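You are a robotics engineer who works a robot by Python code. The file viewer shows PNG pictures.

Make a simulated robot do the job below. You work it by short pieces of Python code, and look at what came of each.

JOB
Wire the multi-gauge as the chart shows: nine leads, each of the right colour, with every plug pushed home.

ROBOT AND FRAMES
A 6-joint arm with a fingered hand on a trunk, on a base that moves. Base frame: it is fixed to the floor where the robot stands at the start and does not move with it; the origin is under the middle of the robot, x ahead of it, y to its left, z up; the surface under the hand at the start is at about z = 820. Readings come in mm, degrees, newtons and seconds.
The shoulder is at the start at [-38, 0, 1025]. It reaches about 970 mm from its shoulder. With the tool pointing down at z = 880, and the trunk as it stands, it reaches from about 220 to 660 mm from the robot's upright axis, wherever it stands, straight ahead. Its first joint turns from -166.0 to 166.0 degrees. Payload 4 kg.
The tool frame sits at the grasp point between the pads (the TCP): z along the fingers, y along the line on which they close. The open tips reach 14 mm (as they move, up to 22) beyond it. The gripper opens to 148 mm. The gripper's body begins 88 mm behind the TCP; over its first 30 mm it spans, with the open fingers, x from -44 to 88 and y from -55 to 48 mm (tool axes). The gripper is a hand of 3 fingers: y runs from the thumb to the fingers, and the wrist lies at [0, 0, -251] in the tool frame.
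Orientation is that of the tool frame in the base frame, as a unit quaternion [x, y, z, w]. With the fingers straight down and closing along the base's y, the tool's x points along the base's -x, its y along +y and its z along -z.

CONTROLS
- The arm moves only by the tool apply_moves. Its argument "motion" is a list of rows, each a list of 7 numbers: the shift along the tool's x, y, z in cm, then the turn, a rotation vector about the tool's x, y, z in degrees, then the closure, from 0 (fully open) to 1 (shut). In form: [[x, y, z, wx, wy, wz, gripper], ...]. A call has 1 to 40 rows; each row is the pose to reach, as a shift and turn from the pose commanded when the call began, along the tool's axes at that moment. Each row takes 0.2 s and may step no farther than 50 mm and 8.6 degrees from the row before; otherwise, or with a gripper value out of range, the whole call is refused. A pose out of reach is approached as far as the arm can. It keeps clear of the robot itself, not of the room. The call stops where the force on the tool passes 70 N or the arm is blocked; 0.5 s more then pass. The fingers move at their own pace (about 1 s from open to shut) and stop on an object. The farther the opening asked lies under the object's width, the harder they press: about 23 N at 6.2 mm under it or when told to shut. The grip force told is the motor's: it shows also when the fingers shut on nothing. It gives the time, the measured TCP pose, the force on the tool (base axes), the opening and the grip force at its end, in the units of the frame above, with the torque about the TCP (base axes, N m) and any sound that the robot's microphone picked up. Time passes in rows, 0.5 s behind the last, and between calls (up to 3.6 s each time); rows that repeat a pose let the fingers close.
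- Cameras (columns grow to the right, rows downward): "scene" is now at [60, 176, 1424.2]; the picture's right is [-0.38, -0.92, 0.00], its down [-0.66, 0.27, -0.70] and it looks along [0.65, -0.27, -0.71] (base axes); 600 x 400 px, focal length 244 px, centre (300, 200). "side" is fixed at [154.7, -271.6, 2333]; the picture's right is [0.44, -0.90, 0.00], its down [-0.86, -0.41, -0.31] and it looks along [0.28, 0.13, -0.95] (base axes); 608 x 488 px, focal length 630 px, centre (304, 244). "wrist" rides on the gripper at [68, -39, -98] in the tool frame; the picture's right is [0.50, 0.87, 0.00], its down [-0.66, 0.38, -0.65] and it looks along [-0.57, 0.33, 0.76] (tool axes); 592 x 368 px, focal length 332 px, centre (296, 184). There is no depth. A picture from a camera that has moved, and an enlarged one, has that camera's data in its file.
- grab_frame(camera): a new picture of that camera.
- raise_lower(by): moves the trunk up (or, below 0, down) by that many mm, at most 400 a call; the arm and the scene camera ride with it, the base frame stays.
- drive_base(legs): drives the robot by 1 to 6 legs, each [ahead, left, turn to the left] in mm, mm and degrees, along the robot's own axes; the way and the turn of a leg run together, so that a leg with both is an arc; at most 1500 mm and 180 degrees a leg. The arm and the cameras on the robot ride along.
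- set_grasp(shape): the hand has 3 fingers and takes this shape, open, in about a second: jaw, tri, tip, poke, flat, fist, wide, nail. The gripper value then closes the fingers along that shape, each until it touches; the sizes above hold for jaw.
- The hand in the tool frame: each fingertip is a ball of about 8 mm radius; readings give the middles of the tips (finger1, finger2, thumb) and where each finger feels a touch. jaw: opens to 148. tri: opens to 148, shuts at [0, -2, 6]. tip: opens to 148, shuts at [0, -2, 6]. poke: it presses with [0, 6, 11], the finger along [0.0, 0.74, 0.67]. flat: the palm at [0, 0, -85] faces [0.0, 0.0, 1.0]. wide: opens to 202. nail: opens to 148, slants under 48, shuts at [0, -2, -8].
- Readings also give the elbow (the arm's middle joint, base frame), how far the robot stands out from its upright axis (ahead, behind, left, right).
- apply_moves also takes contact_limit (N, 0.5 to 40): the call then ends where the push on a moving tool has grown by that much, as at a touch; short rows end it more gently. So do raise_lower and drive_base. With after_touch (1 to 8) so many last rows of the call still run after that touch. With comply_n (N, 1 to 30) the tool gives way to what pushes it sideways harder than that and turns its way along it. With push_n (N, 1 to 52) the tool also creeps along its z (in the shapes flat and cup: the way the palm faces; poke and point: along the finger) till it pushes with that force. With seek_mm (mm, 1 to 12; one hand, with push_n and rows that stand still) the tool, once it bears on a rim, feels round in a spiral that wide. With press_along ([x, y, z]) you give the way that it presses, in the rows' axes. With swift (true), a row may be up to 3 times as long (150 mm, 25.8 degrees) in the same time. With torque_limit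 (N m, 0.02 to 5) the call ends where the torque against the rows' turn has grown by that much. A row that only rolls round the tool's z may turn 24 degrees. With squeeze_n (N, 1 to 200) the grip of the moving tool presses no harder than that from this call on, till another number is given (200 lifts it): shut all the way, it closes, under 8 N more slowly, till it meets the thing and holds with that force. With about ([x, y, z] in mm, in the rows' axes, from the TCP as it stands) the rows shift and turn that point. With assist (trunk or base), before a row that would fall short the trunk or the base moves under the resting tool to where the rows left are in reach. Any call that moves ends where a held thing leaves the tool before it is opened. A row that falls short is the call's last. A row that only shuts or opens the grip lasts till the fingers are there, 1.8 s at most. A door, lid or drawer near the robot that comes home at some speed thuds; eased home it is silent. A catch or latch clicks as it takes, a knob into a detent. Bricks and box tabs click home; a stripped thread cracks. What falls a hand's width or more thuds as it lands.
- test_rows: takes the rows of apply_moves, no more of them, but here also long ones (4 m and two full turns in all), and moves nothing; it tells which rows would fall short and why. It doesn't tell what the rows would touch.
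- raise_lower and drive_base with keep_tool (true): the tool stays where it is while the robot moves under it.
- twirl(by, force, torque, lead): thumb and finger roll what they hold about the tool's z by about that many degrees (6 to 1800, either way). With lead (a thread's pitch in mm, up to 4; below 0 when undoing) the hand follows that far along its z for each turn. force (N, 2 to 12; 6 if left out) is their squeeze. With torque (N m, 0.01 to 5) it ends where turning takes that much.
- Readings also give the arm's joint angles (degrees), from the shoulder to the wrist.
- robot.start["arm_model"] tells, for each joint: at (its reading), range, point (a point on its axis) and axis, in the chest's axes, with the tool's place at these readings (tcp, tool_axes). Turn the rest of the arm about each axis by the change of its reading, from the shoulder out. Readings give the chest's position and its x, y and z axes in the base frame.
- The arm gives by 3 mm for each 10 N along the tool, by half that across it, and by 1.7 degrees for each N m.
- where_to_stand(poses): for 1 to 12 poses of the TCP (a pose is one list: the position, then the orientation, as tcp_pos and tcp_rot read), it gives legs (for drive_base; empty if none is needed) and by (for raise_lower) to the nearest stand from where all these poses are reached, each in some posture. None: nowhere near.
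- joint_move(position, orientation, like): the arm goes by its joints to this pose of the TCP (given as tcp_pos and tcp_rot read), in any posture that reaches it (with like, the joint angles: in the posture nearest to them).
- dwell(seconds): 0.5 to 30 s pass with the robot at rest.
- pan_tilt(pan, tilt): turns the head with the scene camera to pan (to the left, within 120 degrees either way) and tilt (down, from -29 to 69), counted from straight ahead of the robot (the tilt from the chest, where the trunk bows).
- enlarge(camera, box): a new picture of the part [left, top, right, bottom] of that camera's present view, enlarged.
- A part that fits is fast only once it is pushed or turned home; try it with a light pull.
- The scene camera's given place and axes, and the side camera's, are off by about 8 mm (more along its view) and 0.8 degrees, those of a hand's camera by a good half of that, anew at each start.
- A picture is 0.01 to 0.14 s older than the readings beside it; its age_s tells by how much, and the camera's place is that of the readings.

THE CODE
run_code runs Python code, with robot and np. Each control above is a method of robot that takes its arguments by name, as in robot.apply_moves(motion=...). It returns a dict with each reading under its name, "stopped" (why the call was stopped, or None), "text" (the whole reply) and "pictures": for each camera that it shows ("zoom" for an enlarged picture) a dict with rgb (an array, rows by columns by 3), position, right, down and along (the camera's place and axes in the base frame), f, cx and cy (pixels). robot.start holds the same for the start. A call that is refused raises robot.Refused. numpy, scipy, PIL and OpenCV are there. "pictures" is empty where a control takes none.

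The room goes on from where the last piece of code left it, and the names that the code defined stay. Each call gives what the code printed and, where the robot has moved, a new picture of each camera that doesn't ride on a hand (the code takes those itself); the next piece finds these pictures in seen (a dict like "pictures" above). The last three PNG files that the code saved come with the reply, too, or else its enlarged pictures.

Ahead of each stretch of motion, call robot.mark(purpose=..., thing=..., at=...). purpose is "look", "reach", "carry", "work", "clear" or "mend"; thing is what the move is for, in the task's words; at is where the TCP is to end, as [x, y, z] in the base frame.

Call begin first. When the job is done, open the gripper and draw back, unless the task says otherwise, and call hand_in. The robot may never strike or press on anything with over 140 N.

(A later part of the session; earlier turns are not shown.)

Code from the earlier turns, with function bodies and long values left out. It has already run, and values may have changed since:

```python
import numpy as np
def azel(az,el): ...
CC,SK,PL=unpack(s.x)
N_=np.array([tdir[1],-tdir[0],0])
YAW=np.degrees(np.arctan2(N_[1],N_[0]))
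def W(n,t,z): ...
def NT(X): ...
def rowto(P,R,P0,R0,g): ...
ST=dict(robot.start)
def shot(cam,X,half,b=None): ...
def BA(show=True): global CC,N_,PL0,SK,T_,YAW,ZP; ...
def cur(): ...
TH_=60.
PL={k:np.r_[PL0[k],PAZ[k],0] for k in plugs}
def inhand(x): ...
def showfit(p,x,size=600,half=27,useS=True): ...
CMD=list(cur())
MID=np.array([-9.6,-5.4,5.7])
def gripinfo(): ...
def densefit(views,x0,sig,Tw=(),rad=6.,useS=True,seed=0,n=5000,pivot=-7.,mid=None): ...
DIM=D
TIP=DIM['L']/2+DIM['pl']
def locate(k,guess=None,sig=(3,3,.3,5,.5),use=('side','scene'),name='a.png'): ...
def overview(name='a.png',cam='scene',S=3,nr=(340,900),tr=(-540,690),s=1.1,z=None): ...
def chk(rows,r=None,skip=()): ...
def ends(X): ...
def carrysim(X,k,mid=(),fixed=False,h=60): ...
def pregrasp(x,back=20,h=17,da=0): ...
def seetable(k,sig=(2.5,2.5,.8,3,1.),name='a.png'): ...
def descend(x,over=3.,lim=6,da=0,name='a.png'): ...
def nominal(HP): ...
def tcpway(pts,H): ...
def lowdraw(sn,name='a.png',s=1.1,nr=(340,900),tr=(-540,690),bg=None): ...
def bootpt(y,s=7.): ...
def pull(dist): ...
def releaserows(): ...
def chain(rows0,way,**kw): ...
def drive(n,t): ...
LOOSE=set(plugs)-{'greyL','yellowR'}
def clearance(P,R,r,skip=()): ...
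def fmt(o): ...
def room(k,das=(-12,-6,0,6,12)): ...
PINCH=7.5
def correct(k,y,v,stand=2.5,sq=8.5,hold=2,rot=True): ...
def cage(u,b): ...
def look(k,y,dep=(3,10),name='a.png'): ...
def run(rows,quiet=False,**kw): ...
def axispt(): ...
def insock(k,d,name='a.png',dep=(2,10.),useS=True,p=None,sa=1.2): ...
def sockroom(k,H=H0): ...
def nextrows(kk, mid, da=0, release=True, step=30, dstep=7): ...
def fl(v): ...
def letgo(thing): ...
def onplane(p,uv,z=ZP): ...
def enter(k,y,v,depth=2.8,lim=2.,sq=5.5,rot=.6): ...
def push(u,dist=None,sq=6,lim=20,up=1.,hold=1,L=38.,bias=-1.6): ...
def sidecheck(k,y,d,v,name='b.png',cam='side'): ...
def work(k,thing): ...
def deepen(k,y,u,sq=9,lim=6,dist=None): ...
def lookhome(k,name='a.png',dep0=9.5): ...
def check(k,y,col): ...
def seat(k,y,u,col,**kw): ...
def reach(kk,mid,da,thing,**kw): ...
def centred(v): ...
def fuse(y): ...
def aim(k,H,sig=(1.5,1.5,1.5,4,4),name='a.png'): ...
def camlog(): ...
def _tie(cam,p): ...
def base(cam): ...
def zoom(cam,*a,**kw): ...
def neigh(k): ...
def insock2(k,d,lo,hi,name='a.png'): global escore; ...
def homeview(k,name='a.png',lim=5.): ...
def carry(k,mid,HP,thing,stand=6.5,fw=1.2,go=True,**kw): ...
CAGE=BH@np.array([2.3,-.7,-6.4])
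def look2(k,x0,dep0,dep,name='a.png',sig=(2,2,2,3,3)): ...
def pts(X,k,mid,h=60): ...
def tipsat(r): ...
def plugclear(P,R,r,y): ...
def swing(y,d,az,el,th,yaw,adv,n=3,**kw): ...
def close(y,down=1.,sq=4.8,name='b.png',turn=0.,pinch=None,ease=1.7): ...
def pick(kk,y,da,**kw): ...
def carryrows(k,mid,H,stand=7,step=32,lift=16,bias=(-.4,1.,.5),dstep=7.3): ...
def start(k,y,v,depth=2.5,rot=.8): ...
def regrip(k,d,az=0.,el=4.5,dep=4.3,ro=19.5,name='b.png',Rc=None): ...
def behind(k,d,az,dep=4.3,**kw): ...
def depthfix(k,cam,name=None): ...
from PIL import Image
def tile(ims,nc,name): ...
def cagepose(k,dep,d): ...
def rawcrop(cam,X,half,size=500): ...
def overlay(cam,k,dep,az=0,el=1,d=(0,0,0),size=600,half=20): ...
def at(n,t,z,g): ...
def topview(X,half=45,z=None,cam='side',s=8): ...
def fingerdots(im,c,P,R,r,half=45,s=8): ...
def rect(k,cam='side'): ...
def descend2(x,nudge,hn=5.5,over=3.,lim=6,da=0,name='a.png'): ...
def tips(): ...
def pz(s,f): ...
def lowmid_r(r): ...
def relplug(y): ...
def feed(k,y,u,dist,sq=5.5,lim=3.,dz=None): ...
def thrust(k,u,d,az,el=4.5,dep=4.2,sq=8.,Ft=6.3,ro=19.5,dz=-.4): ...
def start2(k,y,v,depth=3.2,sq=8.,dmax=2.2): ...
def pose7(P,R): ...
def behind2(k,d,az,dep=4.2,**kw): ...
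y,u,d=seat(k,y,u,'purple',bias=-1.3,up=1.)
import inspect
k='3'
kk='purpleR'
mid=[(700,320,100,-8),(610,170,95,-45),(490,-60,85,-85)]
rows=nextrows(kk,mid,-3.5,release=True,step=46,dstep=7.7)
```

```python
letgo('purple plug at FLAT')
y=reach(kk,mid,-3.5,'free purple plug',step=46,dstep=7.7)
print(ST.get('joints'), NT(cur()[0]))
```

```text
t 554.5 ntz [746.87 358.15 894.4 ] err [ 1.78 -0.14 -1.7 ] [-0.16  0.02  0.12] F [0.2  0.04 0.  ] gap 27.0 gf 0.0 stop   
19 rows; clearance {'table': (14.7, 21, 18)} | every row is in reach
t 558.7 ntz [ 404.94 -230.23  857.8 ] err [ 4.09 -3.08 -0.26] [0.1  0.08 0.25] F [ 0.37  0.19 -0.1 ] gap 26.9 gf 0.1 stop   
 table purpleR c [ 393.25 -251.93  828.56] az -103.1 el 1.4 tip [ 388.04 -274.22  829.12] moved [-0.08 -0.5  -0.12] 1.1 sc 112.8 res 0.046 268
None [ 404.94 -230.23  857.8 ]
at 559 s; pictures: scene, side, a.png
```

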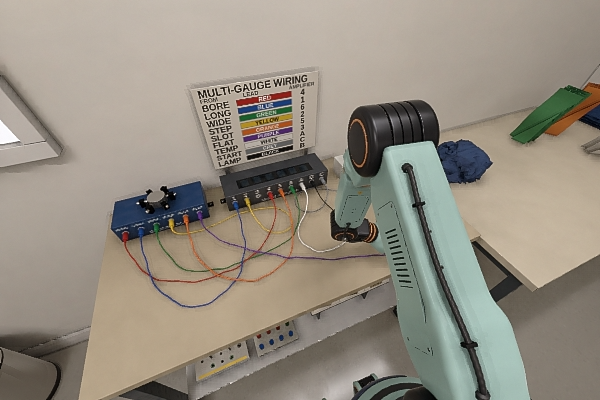

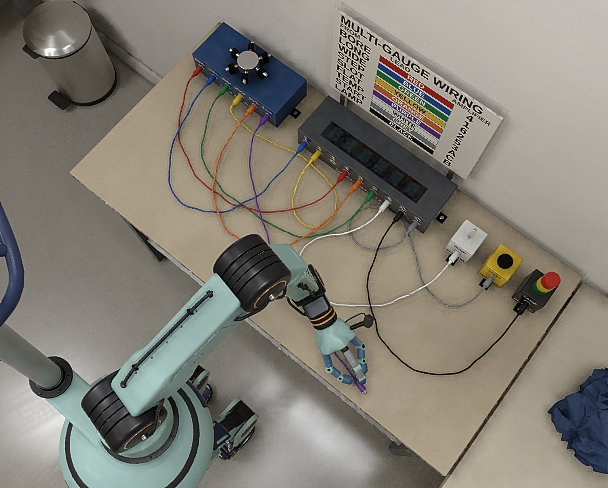

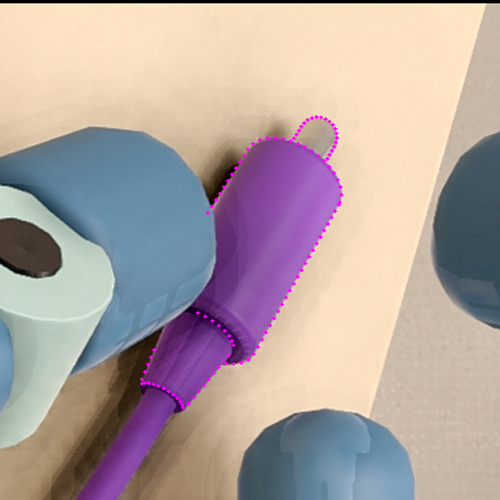

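```python
y[4]=0; y[:3]=y[:3]*.6+PL[kk][:3]*.4; y=descend(y,da=-3.5); relplug(y)
```

```text
t 561.0 ntz [ 393.42 -244.95  840.5 ] err [ 2.91 -1.56  0.  ] [-0.01 -0.08  0.17] F [-0.55  0.18  3.4 ] gap 27.3 gf 0.1 stop stopped in row 7: the force on the tool changed by as much as was aske  
 tips(fw,left,up) [[15.2, -0.2, 16.7], [-0.8, -19.6, -11.2], [-0.2, 17.3, -12.2]] sep 36.8 touch [None, [-17.7, -32.5, -19.7], [6.1, 16.3, -21.2]] gf 0.1
 at table c [ 392.79 -251.14  829.19] az -103.3 el 1.0 tip [ 387.54 -273.42  829.59] sc 118.0 0.059 289 in hand [  6.11   1.13 -11.31] [3.21 1.01]
 tips rel plug (along,left,up) [[9.5, -1.9, 27.8], [-8.1, -20.3, 0.3], [-5.4, 16.5, -0.8]] touch [None, [-25.8, -32.2, -8.0], [0.7, 15.2, -9.9]] gf 0.1
at 561 s; pictures: scene, side, a.png
```

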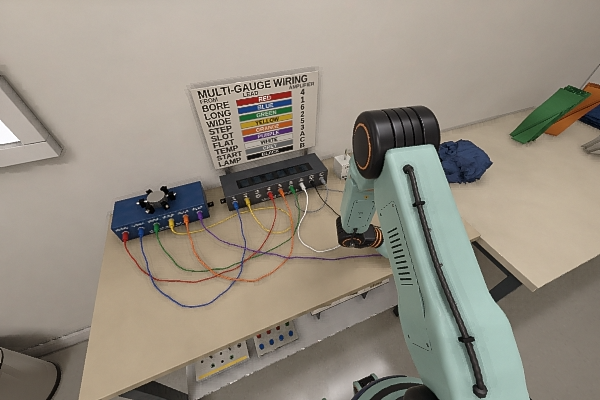

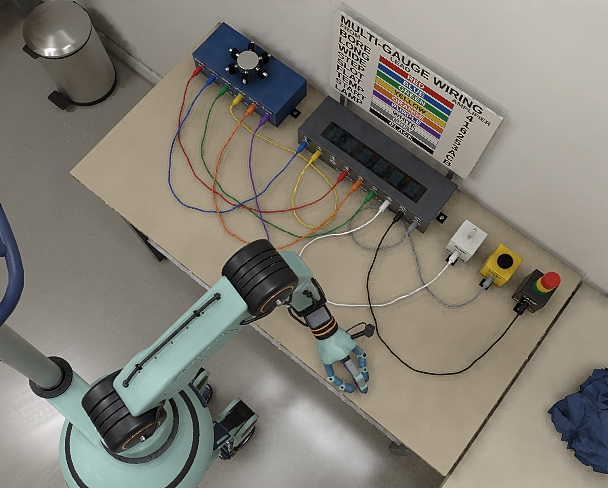

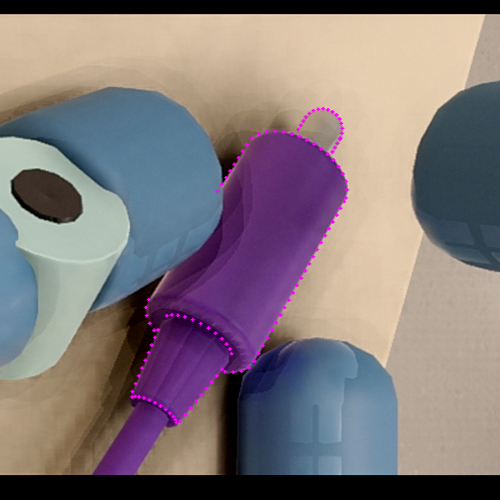

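```python
y=close(y,down=2.,sq=4.8,ease=2.7); LOOSE.discard(kk); HP=inhand(y); relplug(y)
mid=[(405,-235,45,-98),(510,-130,75,-68),(625,30,88,-32),(695,125,82,-10),(742,143,58,-2)]
rows,H,_=carry(k,mid,HP,'purple plug to socket 3',go=False,step=42,bias=(-1,.3,0))
```

```text
above axis [ 0.2 -0.8] shift 1.9 1.4
t 562.7 ntz [ 394.78 -245.05  837.7 ] err [ 2.27 -1.57 -0.19] [ 0.07  0.01 -0.08] F [-0.31  0.03  2.  ] gap 20.5 gf 4.4 stop   
 tips(fw,left,up) [[8.0, -0.3, 8.4], [0.7, -13.5, -6.7], [-0.3, 12.9, -8.5]] sep 26.4 touch [None, [0.2, -7.8, -8.3], [2.4, 9.0, -11.6]] gf 4.4
 plug c [ 392.96 -250.41  829.96] az -101.4 el 0.9 tip [ 388.41 -272.86  830.3 ] sc 90.0 res 0.04 225 in hand [ 5.67 -0.2  -7.74] [5.28 0.93]
 tips rel plug (along,left,up) [[2.5, -0.3, 16.1], [-6.1, -12.8, 1.1], [-4.7, 13.6, -0.6]] touch [None, [-6.2, -7.1, -0.5], [-2.4, 9.5, -3.8]] gf 4.4
20 rows; clearance {'table': (-1.3, 27, 0), 'plug2': (11.9, 47, 19), 'plug4': (13.6, 27, 19)} | every row is in reach
not run
at 563 s; pictures: scene, side, b.png
```

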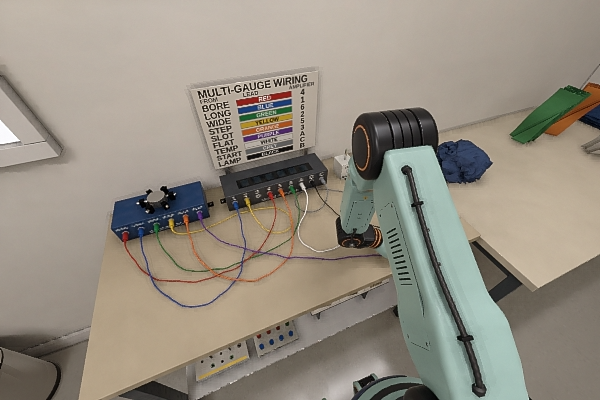

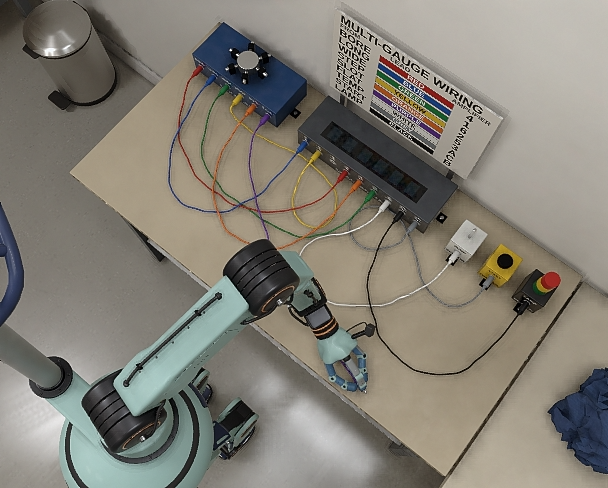

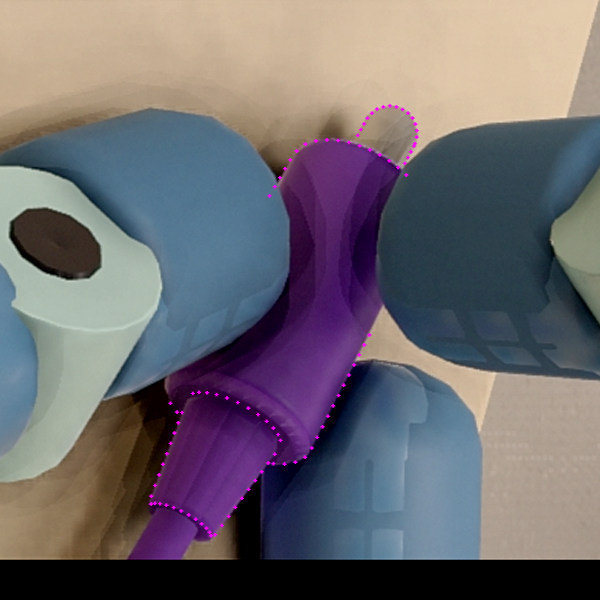

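```python
y,d,v=carry(k,mid,HP,'purple plug to socket 3',step=42,bias=(-1,.3,0)); relplug(y)
```

```text
20 rows; clearance {'table': (-1.3, 27, 0), 'plug2': (11.9, 47, 19), 'plug4': (13.6, 27, 19)} | every row is in reach
t 567.1 ntz [756.84 144.75 869.8 ] err [ 1.59 -0.3  -2.51] [-0.28  0.17  0.39] F [-0.51 -0.01 -0.3 ] gap 15.5 gf 3.4 stop   
 tips(fw,left,up) [[7.8, 0.7, 7.8], [1.6, -12.2, -7.5], [1.0, 13.3, -9.3]] sep 25.5 touch [None, [0.1, -6.6, -8.9], [1.7, 6.5, -11.2]] gf 3.4
 plug c [763.75 143.74 860.45] az -0.2 el 1.8 tip [786.64 143.65 861.16] sc 76.5 res 0.051 222 in hand [ 7.48 -0.42 -8.94] [4.12 5.07]
 panel shift [-0.81 -0.11  0.59] sd [0.29 0.25 0.32] {'3': [(86, 90, 0.01), (79, 82, 0.01)]}
 fingers say [ 0.2 -0.9] shift along sight 0.2
 to go [ 4.3  -0.41  1.56]
 side: sock 0.94 plug 78.5 220 v [ 4.47 -1.18  1.36] joint [ 4.76 -0.87  1.02] misfit [-0.11 -0.2  -0.1 ]
 tips rel plug (along,left,up) [[1.8, 1.3, 16.8], [-6.7, -11.2, 2.3], [-5.6, 14.3, 0.3]] touch [None, [-7.9, -5.5, 1.0], [-5.5, 7.4, -1.6]] gf 3.4
at 567 s; pictures: scene, side, a.png, b.png
```

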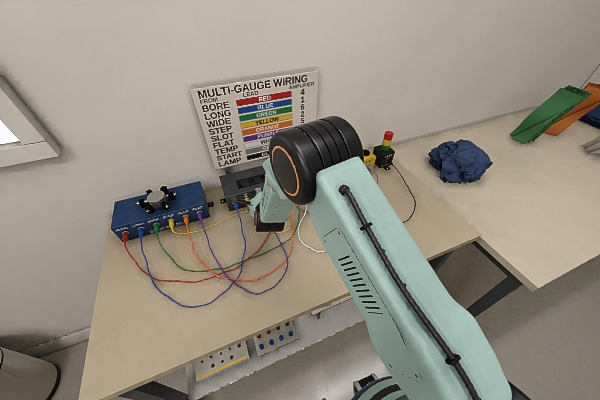

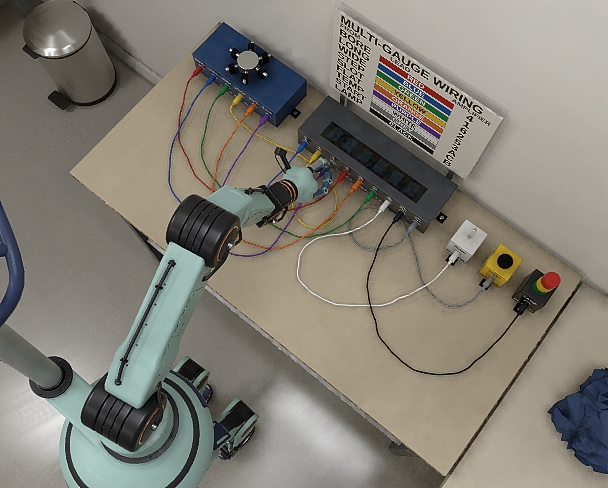

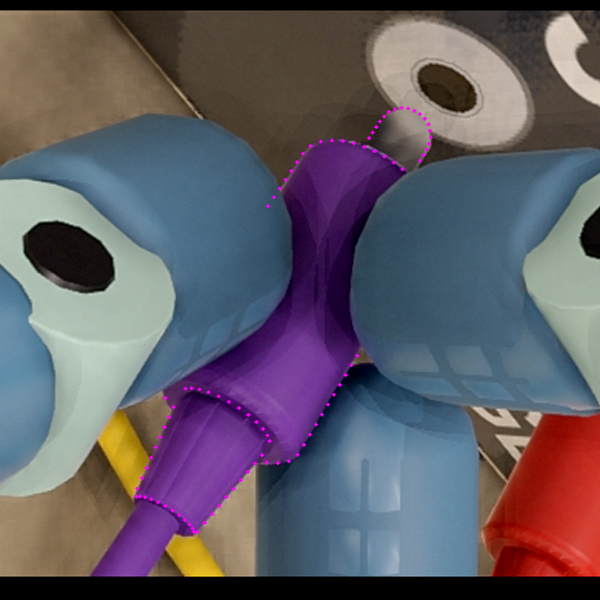

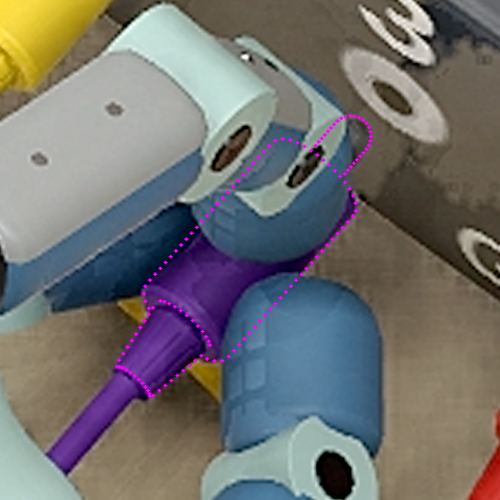

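```python
work(k,'purple plug into socket 3'); y,u,d,v=start2(k,y,np.array([4.7,-.75,1.15])); relplug(y); print(u,d)
```

```text
t 568.6 ntz [764.35 144.2  871.6 ] err [ 1.2  -0.1  -1.86] [-0.18  0.2   0.44] F [-2.41  0.68 -1.  ] gap 16.0 gf 2.6 stop   
 tips(fw,left,up) [[9.3, -0.3, 8.3], [1.3, -11.7, -8.5], [1.0, 13.3, -9.3]] sep 25.0 touch [None, [0.8, -5.8, -9.0], [2.1, 6.4, -10.7]] gf 2.6
 plug c [770.61 143.66 861.52] az -0.6 el 2.8 tip [793.48 143.43 862.65] sc 91.8 res 0.04 236 in hand [ 6.85 -0.01 -9.7 ] [3.69 6.13]
 panel shift [-0.01  0.31  0.91] sd [0.43 0.35 0.5 ] {'3': [(35, 38, 0.01), (49, 51, 0.01)]}
 to go [-1.63  0.1   0.22]
 in socket 3: depth 1.6 az -0.2 el 3.3 (touch [-1.8  2.5]) off [ 0.06 -0.14] score 68/111 in hand [ 6.87 -0.02 -9.7 ]
 depth 1.5 miss 0.05 sight -0.3
 tips rel plug (along,left,up) [[4.3, -0.4, 17.6], [-6.1, -11.3, 1.9], [-4.9, 13.7, 0.9]] touch [None, [-6.3, -5.4, 1.4], [-4.4, 6.7, -0.5]] gf 2.6
 plug below tips by 1.4
t 570.1 ntz [768.12 144.75 872.1 ] err [-0.83  0.55 -1.01] [-0.05  0.14  0.51] F [-6.41  0.69  0.8 ] gap 15.0 gf 7.8 stop   
 tips(fw,left,up) [[2.5, -0.3, 4.0], [0.4, -12.8, -6.8], [0.7, 11.6, -9.2]] sep 24.3 touch [None, [0.2, -5.8, -8.3], [1.4, 5.9, -9.1]] gf 7.8
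 panel shift [-2.32 -2.22 -0.26] sd [0.8  0.69 1.06] {'3': [(0, 0, None), (5, 11, -0.03)]}
 in socket 3: depth 7.0 az -3.0 el -1.2 (touch [-10.1  -4.5]) off [0.17 0.1 ] score 37/100 in hand [ 6.3  -2.32 -9.64]
 boot in hand [-14.18  -2.78 -10.39]
 tips rel plug (along,left,up) [[-3.3, 2.1, 13.7], [-6.0, -10.3, 3.1], [-5.3, 14.0, 0.6]] touch [None, [-6.1, -3.3, 1.6], [-4.7, 8.3, 0.7]] gf 7.8
[ 7.01 -2.95 -1.18  0.17  0.1 ] [-2.32 -2.22 -0.26]
at 570 s; pictures: scene, side, b.png, a.png
```

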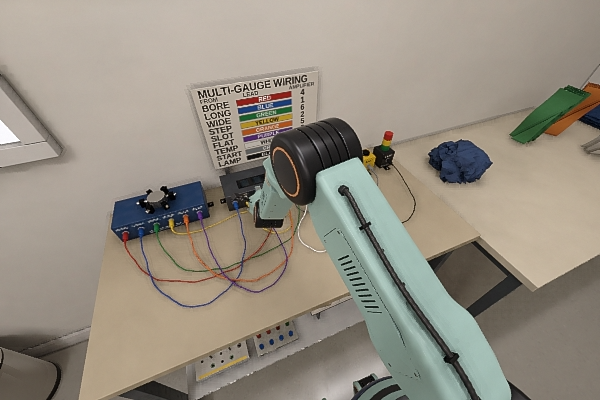

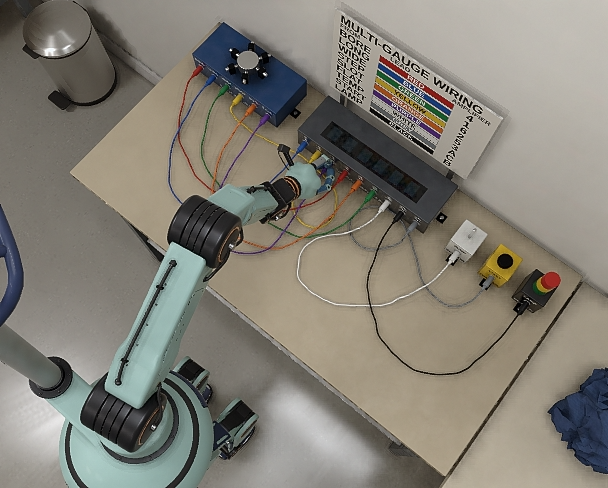

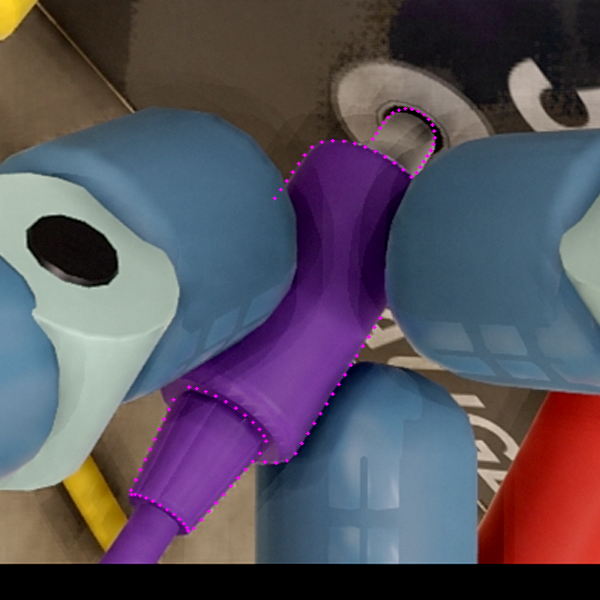

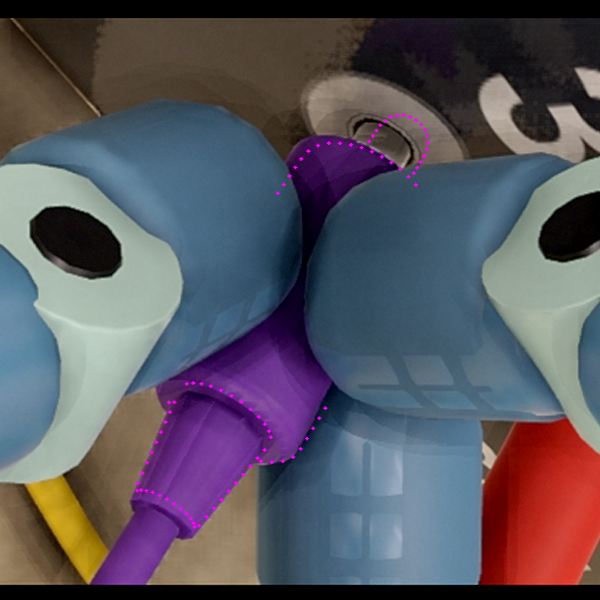

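```python
y,u=insock(k,np.array([0,.3,.9]),dep=(2,7)); relplug(y); print(u)
```

```text
 in socket 3: depth 3.9 az 0.3 el -0.1 (touch [-3.  -1.3]) off [-0.02  0.01] score 59/100 in hand [ 5.34 -0.95 -8.91]
 tips rel plug (along,left,up) [[-2.1, 0.9, 13.0], [-5.7, -11.4, 2.4], [-3.6, 12.8, -0.1]] touch [None, [-5.5, -4.4, 1.0], [-3.4, 7.1, -0.0]] gf 7.8
[ 3.9   0.25 -0.13 -0.02  0.01]
at 570 s; pictures: a.png
```

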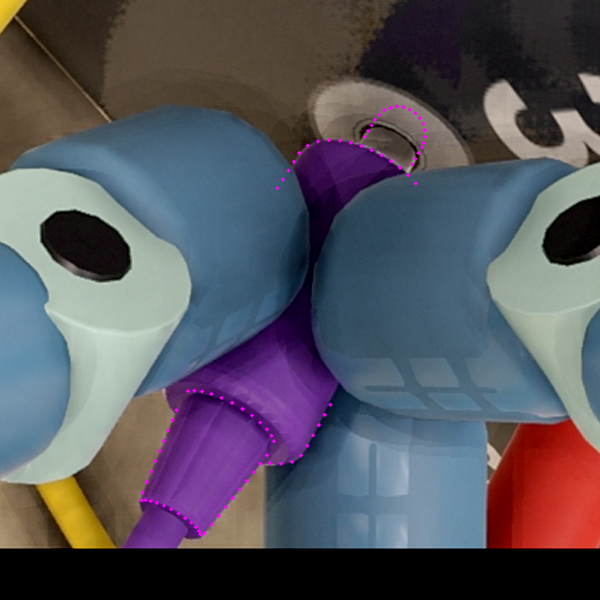

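```python
overview(cam='side',S=3,nr=(420,860),tr=(-100,480),s=2.0,z=850)
p=robot.grab_frame(camera='wrist')['pictures']['wrist']; Image.fromarray(p['rgb']).resize((1184,736)).save('b.png')
```

```text
at 570 s; pictures: a.png, b.png
```

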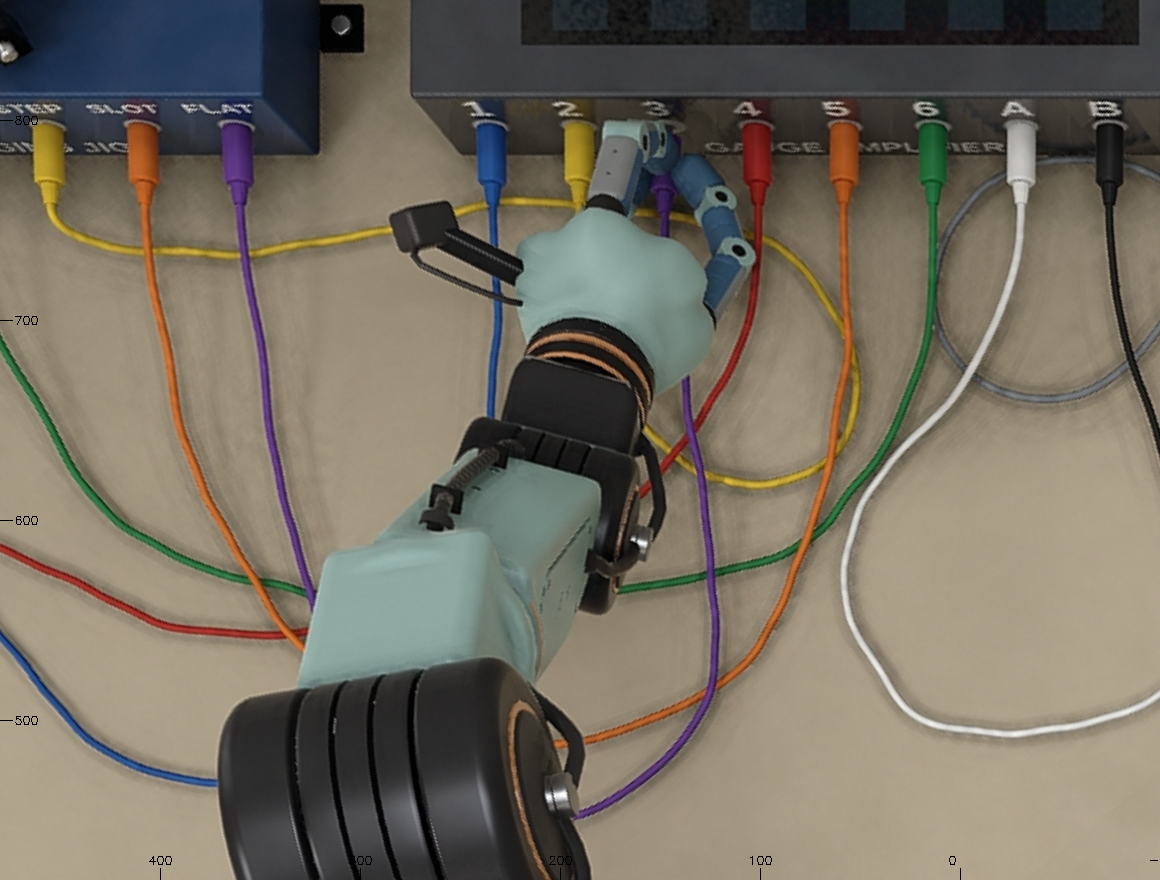

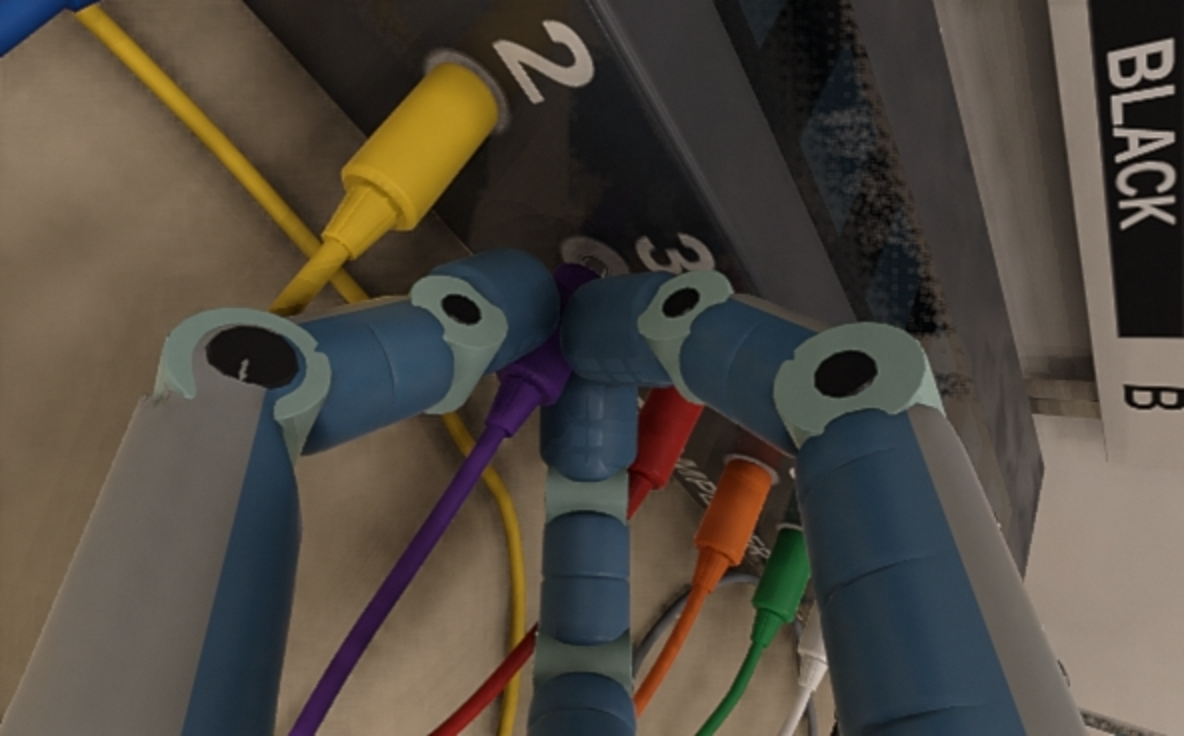

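```python
y,u,d=behind2(k,[.1,.5,.6],az=.5,dep=4.0,ro=19); relplug(y); print(u,d)
```

```text
regrip shift [-16.28  -0.68  -6.24] gap 23.8
t 571.6 ntz [750.18 143.85 866.3 ] err [ 0.89  0.33 -0.58] [-0.43  0.25  0.21] F [-0.54 -0.33  1.2 ] gap 19.2 gf 0.0 stop   
 plug c [771.67 144.84 861.73] az 0.2 el 1.3 tip [794.57 144.93 862.26] sc 91.0 res 0.046 241 in hand [21.52  0.94 -4.47] [0.02 1.59]
 panel shift [-1.34  1.62  0.26] sd [0.55 0.33 0.45] {'3': [(7, 7, 0.04), (53, 60, 0.01)]}
 in socket 3: depth 4.0 az 0.1 el 1.5 (touch [0. 2.]) off [-0.07 -0.05] score 84/135 in hand [21.51  0.84 -4.52]
 boot in hand [ 1.02  0.88 -5.13]
t 573.6 ntz [747.21 145.64 867.7 ] err [-1.4   0.47 -0.72] [-0.19  0.17  0.09] F [-3.78  0.37  2.1 ] gap 1.3 gf 5.2 stop   
 tips(fw,left,up) [[8.3, -0.1, 2.8], [3.4, -9.3, -8.8], [2.7, 7.8, -7.4]] sep 17.1 touch [[13.6, 0.0, -2.3], [4.5, -4.7, -8.6], [4.2, 2.6, -8.4]] gf 5.2
 plug c [771.4  145.25 862.13] az -5.1 el -3.6 tip [794.16 143.21 860.67] sc 55.1 res 0.025 140 in hand [24.21 -0.41 -5.5 ] [-5.17 -3.48]
 panel shift [-1.52  1.15  0.69] sd [0.51 0.31 0.41] {'3': [(19, 19, -0.02), (58, 62, 0.01)]}
 in socket 3: depth 3.5 az -0.3 el 3.7 (touch [-0.3  5. ]) off [ 0.26 -0.14] score 44/74 in hand [23.82 -0.93 -6.36]
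 boot in hand [ 3.37 -0.78 -7.74]
 tips rel plug (along,left,up) [[-14.8, 0.8, 10.2], [-20.5, -8.5, -1.0], [-21.3, 8.6, 0.4]] touch [[-9.9, 0.9, 4.8], [-19.4, -3.9, -0.9], [-19.8, 3.3, -0.7]] gf 5.2
[ 3.53 -0.32  3.67  0.26 -0.14] [-1.52  1.15  0.69]
at 574 s; pictures: scene, side, b.png, a.png
```

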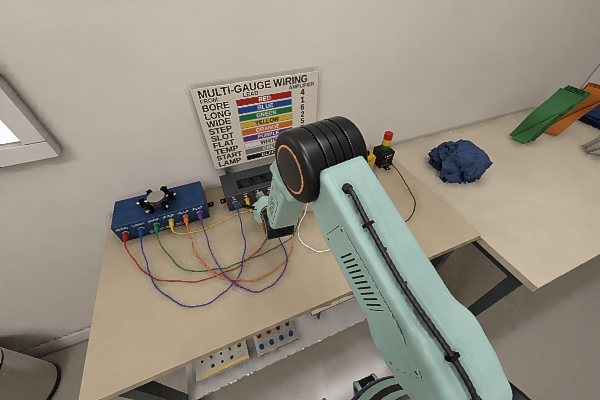

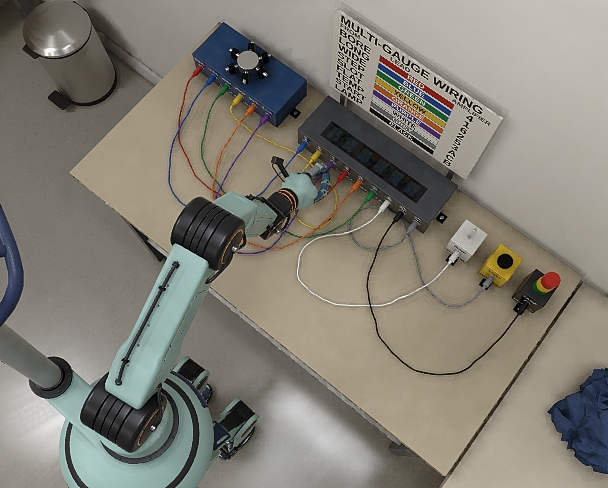

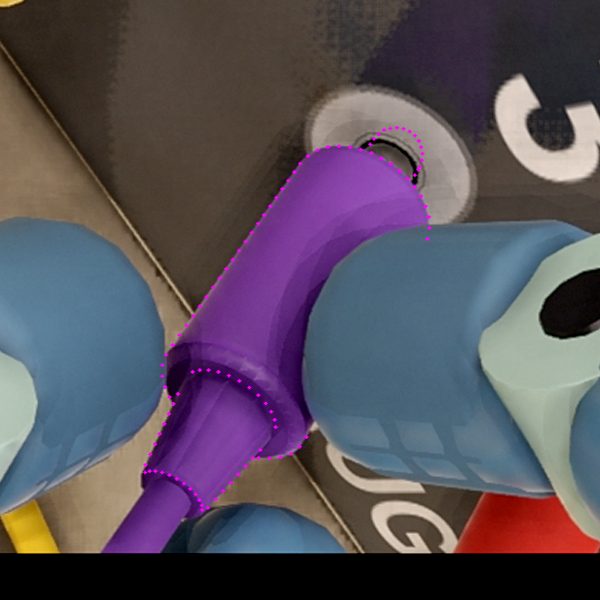

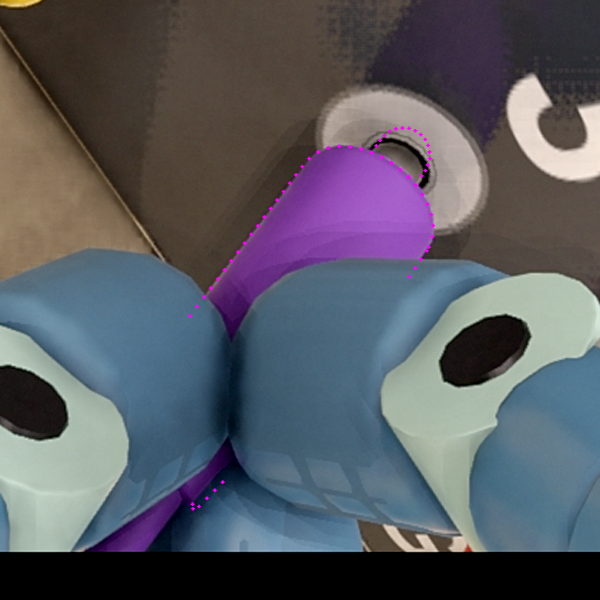

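```python
y,u,d=seat(k,y,u,'purple',bias=-.4,up=1.); print(u,d)
```

```text
t 575.3 ntz [753.14 143.91 867.8 ] err [-7.72 -0.64 -3.39] [-0.29  0.93 -0.03] F [-17.78   0.16   0.2 ] gap 0.1 gf 4.9 stop   
 tips(fw,left,up) [[6.8, -0.5, 1.9], [2.1, -7.7, -10.2], [3.0, 8.3, -6.7]] sep 16.0 touch [None, [6.5, -4.0, -12.2], [5.0, 3.9, -7.8]] gf 4.9
 dist 12.3 heard None
 panel shift [-0.13  0.56  0.19] sd [0.45 0.29 0.39] {'3': [(17, 17, -0.02), (62, 62, 0.01)]}
 in socket 3: depth 4.2 az -2.2 el 7.2 (touch [-0.1  7.6]) off [ 0.27 -0.19] score 37/61 in hand [20.21  0.88 -7.86]
 boot in hand [ -0.07   1.65 -10.77]
[ 4.22 -2.15  7.23  0.27 -0.19] [-0.13  0.56  0.19]
at 575 s; pictures: scene, side, a.png
```

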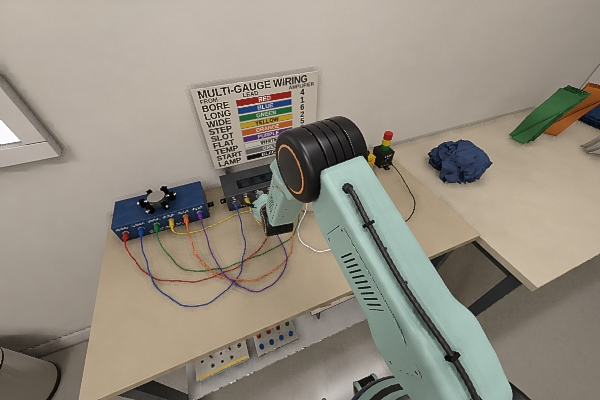

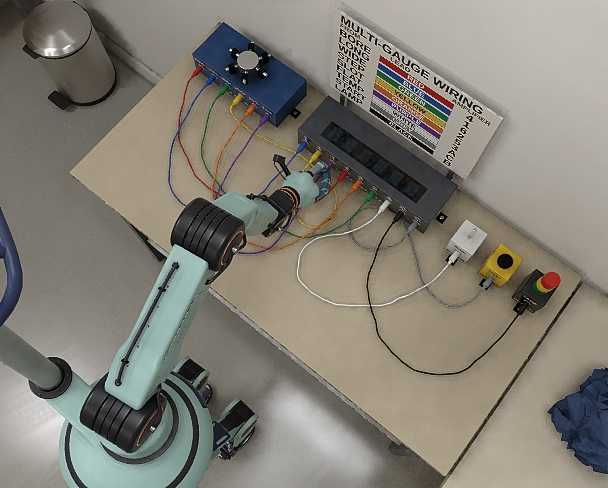

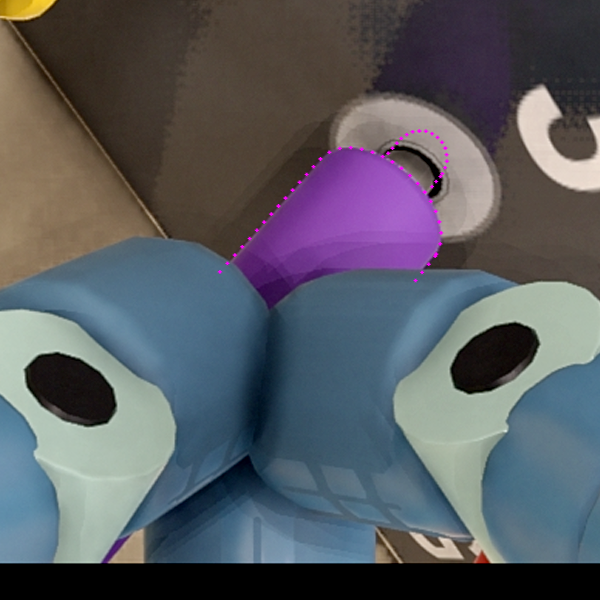

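```python
relplug(y)
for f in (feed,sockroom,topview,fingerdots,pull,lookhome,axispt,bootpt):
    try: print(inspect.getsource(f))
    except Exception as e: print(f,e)
print(DIM,CAGE,MID,TH_,PINCH)
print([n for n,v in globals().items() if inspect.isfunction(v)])
```

```text
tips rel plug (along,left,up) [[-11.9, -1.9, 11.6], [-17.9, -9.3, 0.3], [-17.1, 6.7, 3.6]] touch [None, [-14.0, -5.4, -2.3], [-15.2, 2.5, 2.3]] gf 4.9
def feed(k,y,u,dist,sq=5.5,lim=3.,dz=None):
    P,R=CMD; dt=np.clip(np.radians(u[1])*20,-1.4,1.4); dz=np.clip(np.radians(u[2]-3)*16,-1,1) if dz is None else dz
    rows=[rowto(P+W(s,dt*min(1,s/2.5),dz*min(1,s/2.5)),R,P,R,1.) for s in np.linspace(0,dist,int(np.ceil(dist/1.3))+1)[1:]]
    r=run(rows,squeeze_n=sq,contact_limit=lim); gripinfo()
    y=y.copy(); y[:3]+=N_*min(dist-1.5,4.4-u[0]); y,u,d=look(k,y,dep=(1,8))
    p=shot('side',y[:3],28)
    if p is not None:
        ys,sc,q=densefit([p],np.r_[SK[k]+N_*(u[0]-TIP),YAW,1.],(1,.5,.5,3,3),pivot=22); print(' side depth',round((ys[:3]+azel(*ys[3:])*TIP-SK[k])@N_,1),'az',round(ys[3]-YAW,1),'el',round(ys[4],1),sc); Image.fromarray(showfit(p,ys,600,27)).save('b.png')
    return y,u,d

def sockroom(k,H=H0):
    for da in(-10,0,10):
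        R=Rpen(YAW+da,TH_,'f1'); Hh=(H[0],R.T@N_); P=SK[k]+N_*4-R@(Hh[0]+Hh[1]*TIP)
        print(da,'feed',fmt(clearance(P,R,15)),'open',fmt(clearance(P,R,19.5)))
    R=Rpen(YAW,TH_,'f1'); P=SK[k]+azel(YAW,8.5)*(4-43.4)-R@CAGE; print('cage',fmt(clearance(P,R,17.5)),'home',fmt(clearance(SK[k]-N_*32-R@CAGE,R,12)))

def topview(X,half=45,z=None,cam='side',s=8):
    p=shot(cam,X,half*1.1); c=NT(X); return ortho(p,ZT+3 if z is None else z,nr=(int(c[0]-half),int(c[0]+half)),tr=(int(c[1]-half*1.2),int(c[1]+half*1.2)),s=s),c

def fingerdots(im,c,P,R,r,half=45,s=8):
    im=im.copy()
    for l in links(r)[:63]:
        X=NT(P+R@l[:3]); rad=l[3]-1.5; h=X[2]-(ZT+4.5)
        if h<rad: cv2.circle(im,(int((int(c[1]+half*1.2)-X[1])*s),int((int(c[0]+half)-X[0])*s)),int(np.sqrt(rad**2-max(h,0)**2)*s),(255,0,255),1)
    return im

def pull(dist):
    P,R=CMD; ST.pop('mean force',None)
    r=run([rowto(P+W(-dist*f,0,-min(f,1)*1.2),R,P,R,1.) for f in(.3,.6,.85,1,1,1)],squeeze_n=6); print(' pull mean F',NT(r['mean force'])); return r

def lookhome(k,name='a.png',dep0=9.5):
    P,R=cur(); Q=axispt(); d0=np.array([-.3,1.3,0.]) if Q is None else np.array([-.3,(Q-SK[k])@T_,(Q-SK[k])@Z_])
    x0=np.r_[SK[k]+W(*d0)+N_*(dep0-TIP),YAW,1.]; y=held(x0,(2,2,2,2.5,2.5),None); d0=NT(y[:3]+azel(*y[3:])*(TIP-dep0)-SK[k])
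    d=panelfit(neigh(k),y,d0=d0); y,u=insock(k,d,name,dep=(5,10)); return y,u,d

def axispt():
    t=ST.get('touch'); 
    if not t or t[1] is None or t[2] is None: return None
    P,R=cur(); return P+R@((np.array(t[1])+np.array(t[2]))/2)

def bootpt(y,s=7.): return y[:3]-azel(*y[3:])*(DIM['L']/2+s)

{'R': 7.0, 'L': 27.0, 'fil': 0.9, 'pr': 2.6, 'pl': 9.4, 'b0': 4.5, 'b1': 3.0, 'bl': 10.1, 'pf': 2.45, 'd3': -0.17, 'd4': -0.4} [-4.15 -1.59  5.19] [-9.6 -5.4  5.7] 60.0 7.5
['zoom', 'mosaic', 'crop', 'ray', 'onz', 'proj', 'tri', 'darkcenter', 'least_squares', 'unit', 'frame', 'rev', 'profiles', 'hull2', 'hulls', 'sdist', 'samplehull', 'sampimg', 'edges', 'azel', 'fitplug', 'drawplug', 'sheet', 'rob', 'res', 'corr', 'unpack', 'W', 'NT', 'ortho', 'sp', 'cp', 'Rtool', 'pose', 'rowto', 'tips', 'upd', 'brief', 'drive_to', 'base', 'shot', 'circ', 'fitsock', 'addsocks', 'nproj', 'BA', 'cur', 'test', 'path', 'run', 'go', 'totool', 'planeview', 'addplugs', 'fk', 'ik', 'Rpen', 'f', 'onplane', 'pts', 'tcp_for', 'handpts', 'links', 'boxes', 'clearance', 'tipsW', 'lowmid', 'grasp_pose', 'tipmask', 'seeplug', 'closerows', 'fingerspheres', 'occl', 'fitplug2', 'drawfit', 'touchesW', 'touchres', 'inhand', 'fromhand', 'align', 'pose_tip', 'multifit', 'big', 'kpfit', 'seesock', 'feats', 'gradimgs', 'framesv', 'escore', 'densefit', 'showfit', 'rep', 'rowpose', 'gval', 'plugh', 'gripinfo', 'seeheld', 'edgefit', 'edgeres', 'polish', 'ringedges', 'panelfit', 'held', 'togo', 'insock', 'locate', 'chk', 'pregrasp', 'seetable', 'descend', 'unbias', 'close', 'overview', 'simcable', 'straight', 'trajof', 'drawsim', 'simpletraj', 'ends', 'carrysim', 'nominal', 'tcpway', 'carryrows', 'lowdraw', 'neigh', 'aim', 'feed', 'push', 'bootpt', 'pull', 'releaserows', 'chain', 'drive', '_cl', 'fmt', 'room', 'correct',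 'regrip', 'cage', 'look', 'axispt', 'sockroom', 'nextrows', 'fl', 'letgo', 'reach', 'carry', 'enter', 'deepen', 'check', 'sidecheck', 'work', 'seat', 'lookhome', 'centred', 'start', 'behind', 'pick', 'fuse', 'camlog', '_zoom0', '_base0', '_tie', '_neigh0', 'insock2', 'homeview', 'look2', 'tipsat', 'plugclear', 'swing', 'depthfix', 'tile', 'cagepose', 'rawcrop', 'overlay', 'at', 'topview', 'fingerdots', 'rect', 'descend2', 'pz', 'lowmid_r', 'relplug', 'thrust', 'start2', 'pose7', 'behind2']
at 575 s; pictures: none, as the robot has not moved
```

```python
p=shot('side',y[:3]-N_*8,36)
ys,sc,q=densefit([p],y,(1,.7,.7,3,3),pivot=22); print(' side depth',round((ys[:3]+azel(*ys[3:])*TIP-SK[k])@N_,1),'az',round(ys[3]-YAW,1),'el',round(ys[4],1),sc); Image.fromarray(showfit(p,ys,800,40)).save('a.png')
p=robot.grab_frame(camera='wrist')['pictures']['wrist']; Image.fromarray(p['rgb']).resize((1184,736)).save('b.png')
print(ST.get('wrist_force'),ST.get('wrist_torque'), ST.get('mean force'))
```

```text
 side depth 4.2 az -1.5 el 7.3 59.7
[-17.3, 4.1, 0.2] None None
at 575 s; pictures: a.png, b.png
```

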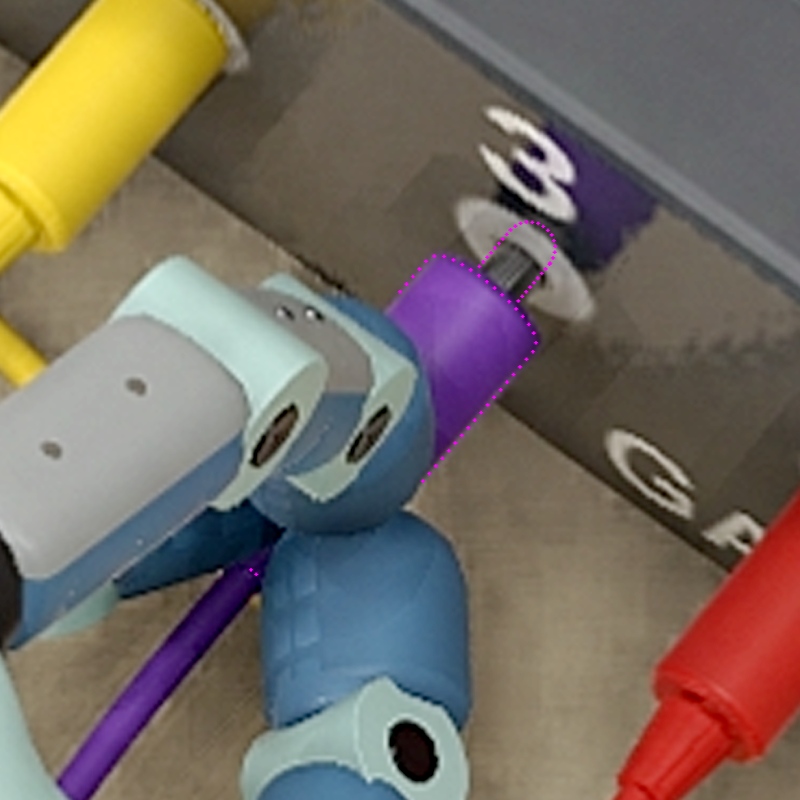

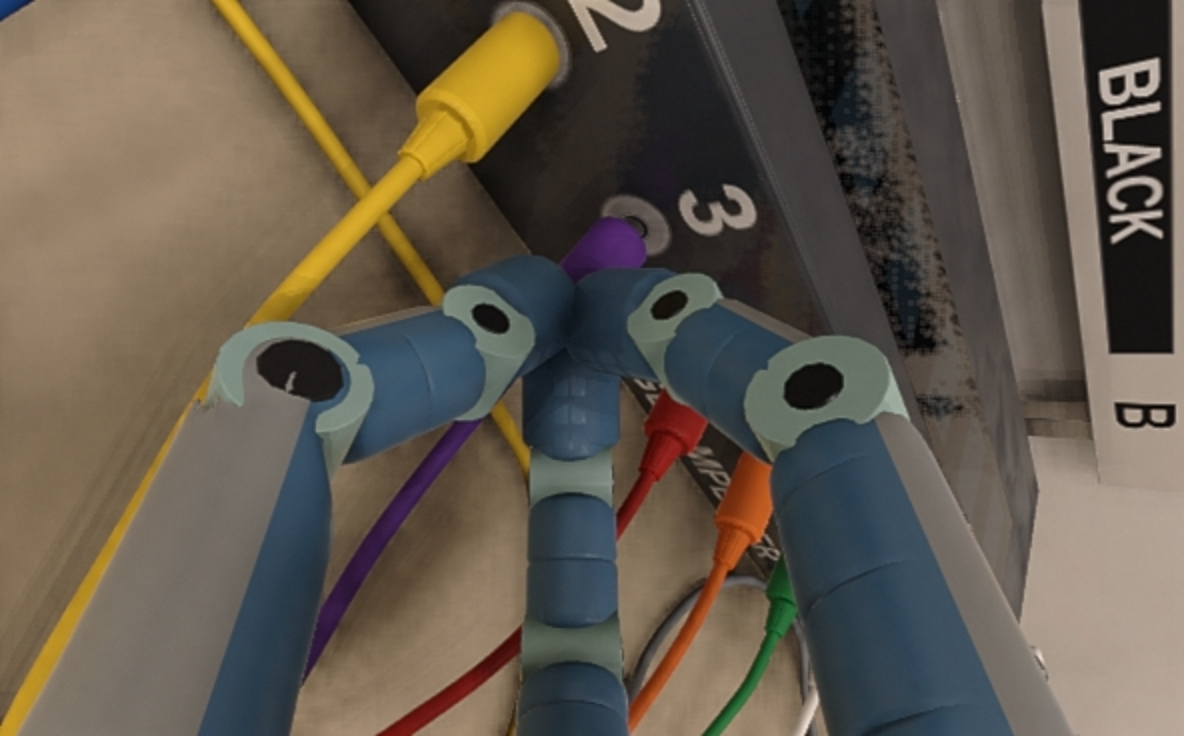

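```python
P,R=CMD
robot.mark(purpose='work',thing='purple plug into socket 3',at=fl(P+W(1.4,-.7,3.2)))
rows=[rowto(P+W(*s),R,P,R,1.) for s in ((0,-.2,1.),(.2,-.4,2.),(.7,-.6,2.8),(1.4,-.7,3.2),(1.4,-.7,3.2))]
ST.pop('mean force',None); r=run(rows,squeeze_n=6,contact_limit=8); gripinfo(); print(r.get('heard'))
if r.get('heard'): y,u,d=lookhome(k)
else: y,u,d=look(k,y,dep=(4,10))
relplug(y)
```

```text
t 576.5 ntz [757.35 142.1  871.9 ] err [-4.91 -1.75 -2.49] [-0.19  0.74  0.18] F [-12.3   -0.95  -0.2 ] gap 0.1 gf 5.2 stop   snap
 tips(fw,left,up) [[6.8, -0.5, 1.9], [3.0, -9.2, -9.3], [3.0, 8.3, -6.7]] sep 17.5 touch [None, [6.9, -4.7, -13.1], [5.9, 4.3, -9.4]] gf 5.2
snap
 plug c [779.99 141.8  859.78] az -0.3 el 0.5 tip [802.88 141.69 859.97] sc 40.4 res 0.024 125 in hand [ 22.79  -0.33 -11.83] [-0.47  1.22]
 panel shift [-0.52 -0.16  0.03] sd [0.59 0.38 0.54] {'3': [(0, 0, None), (44, 47, 0.01)]}
 in socket 3: depth 9.5 az 0.6 el 1.0 (touch [2.4 2.9]) off [ 0.  -0.1] score 36/59 in hand [20.76  0.8  -9.97]
 tips rel plug (along,left,up) [[-13.6, -1.2, 12.3], [-17.8, -9.9, 1.2], [-17.6, 7.6, 3.7]] touch [None, [-14.0, -5.4, -2.7], [-14.8, 3.6, 1.0]] gf 5.2
at 577 s; pictures: scene, side, a.png
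```

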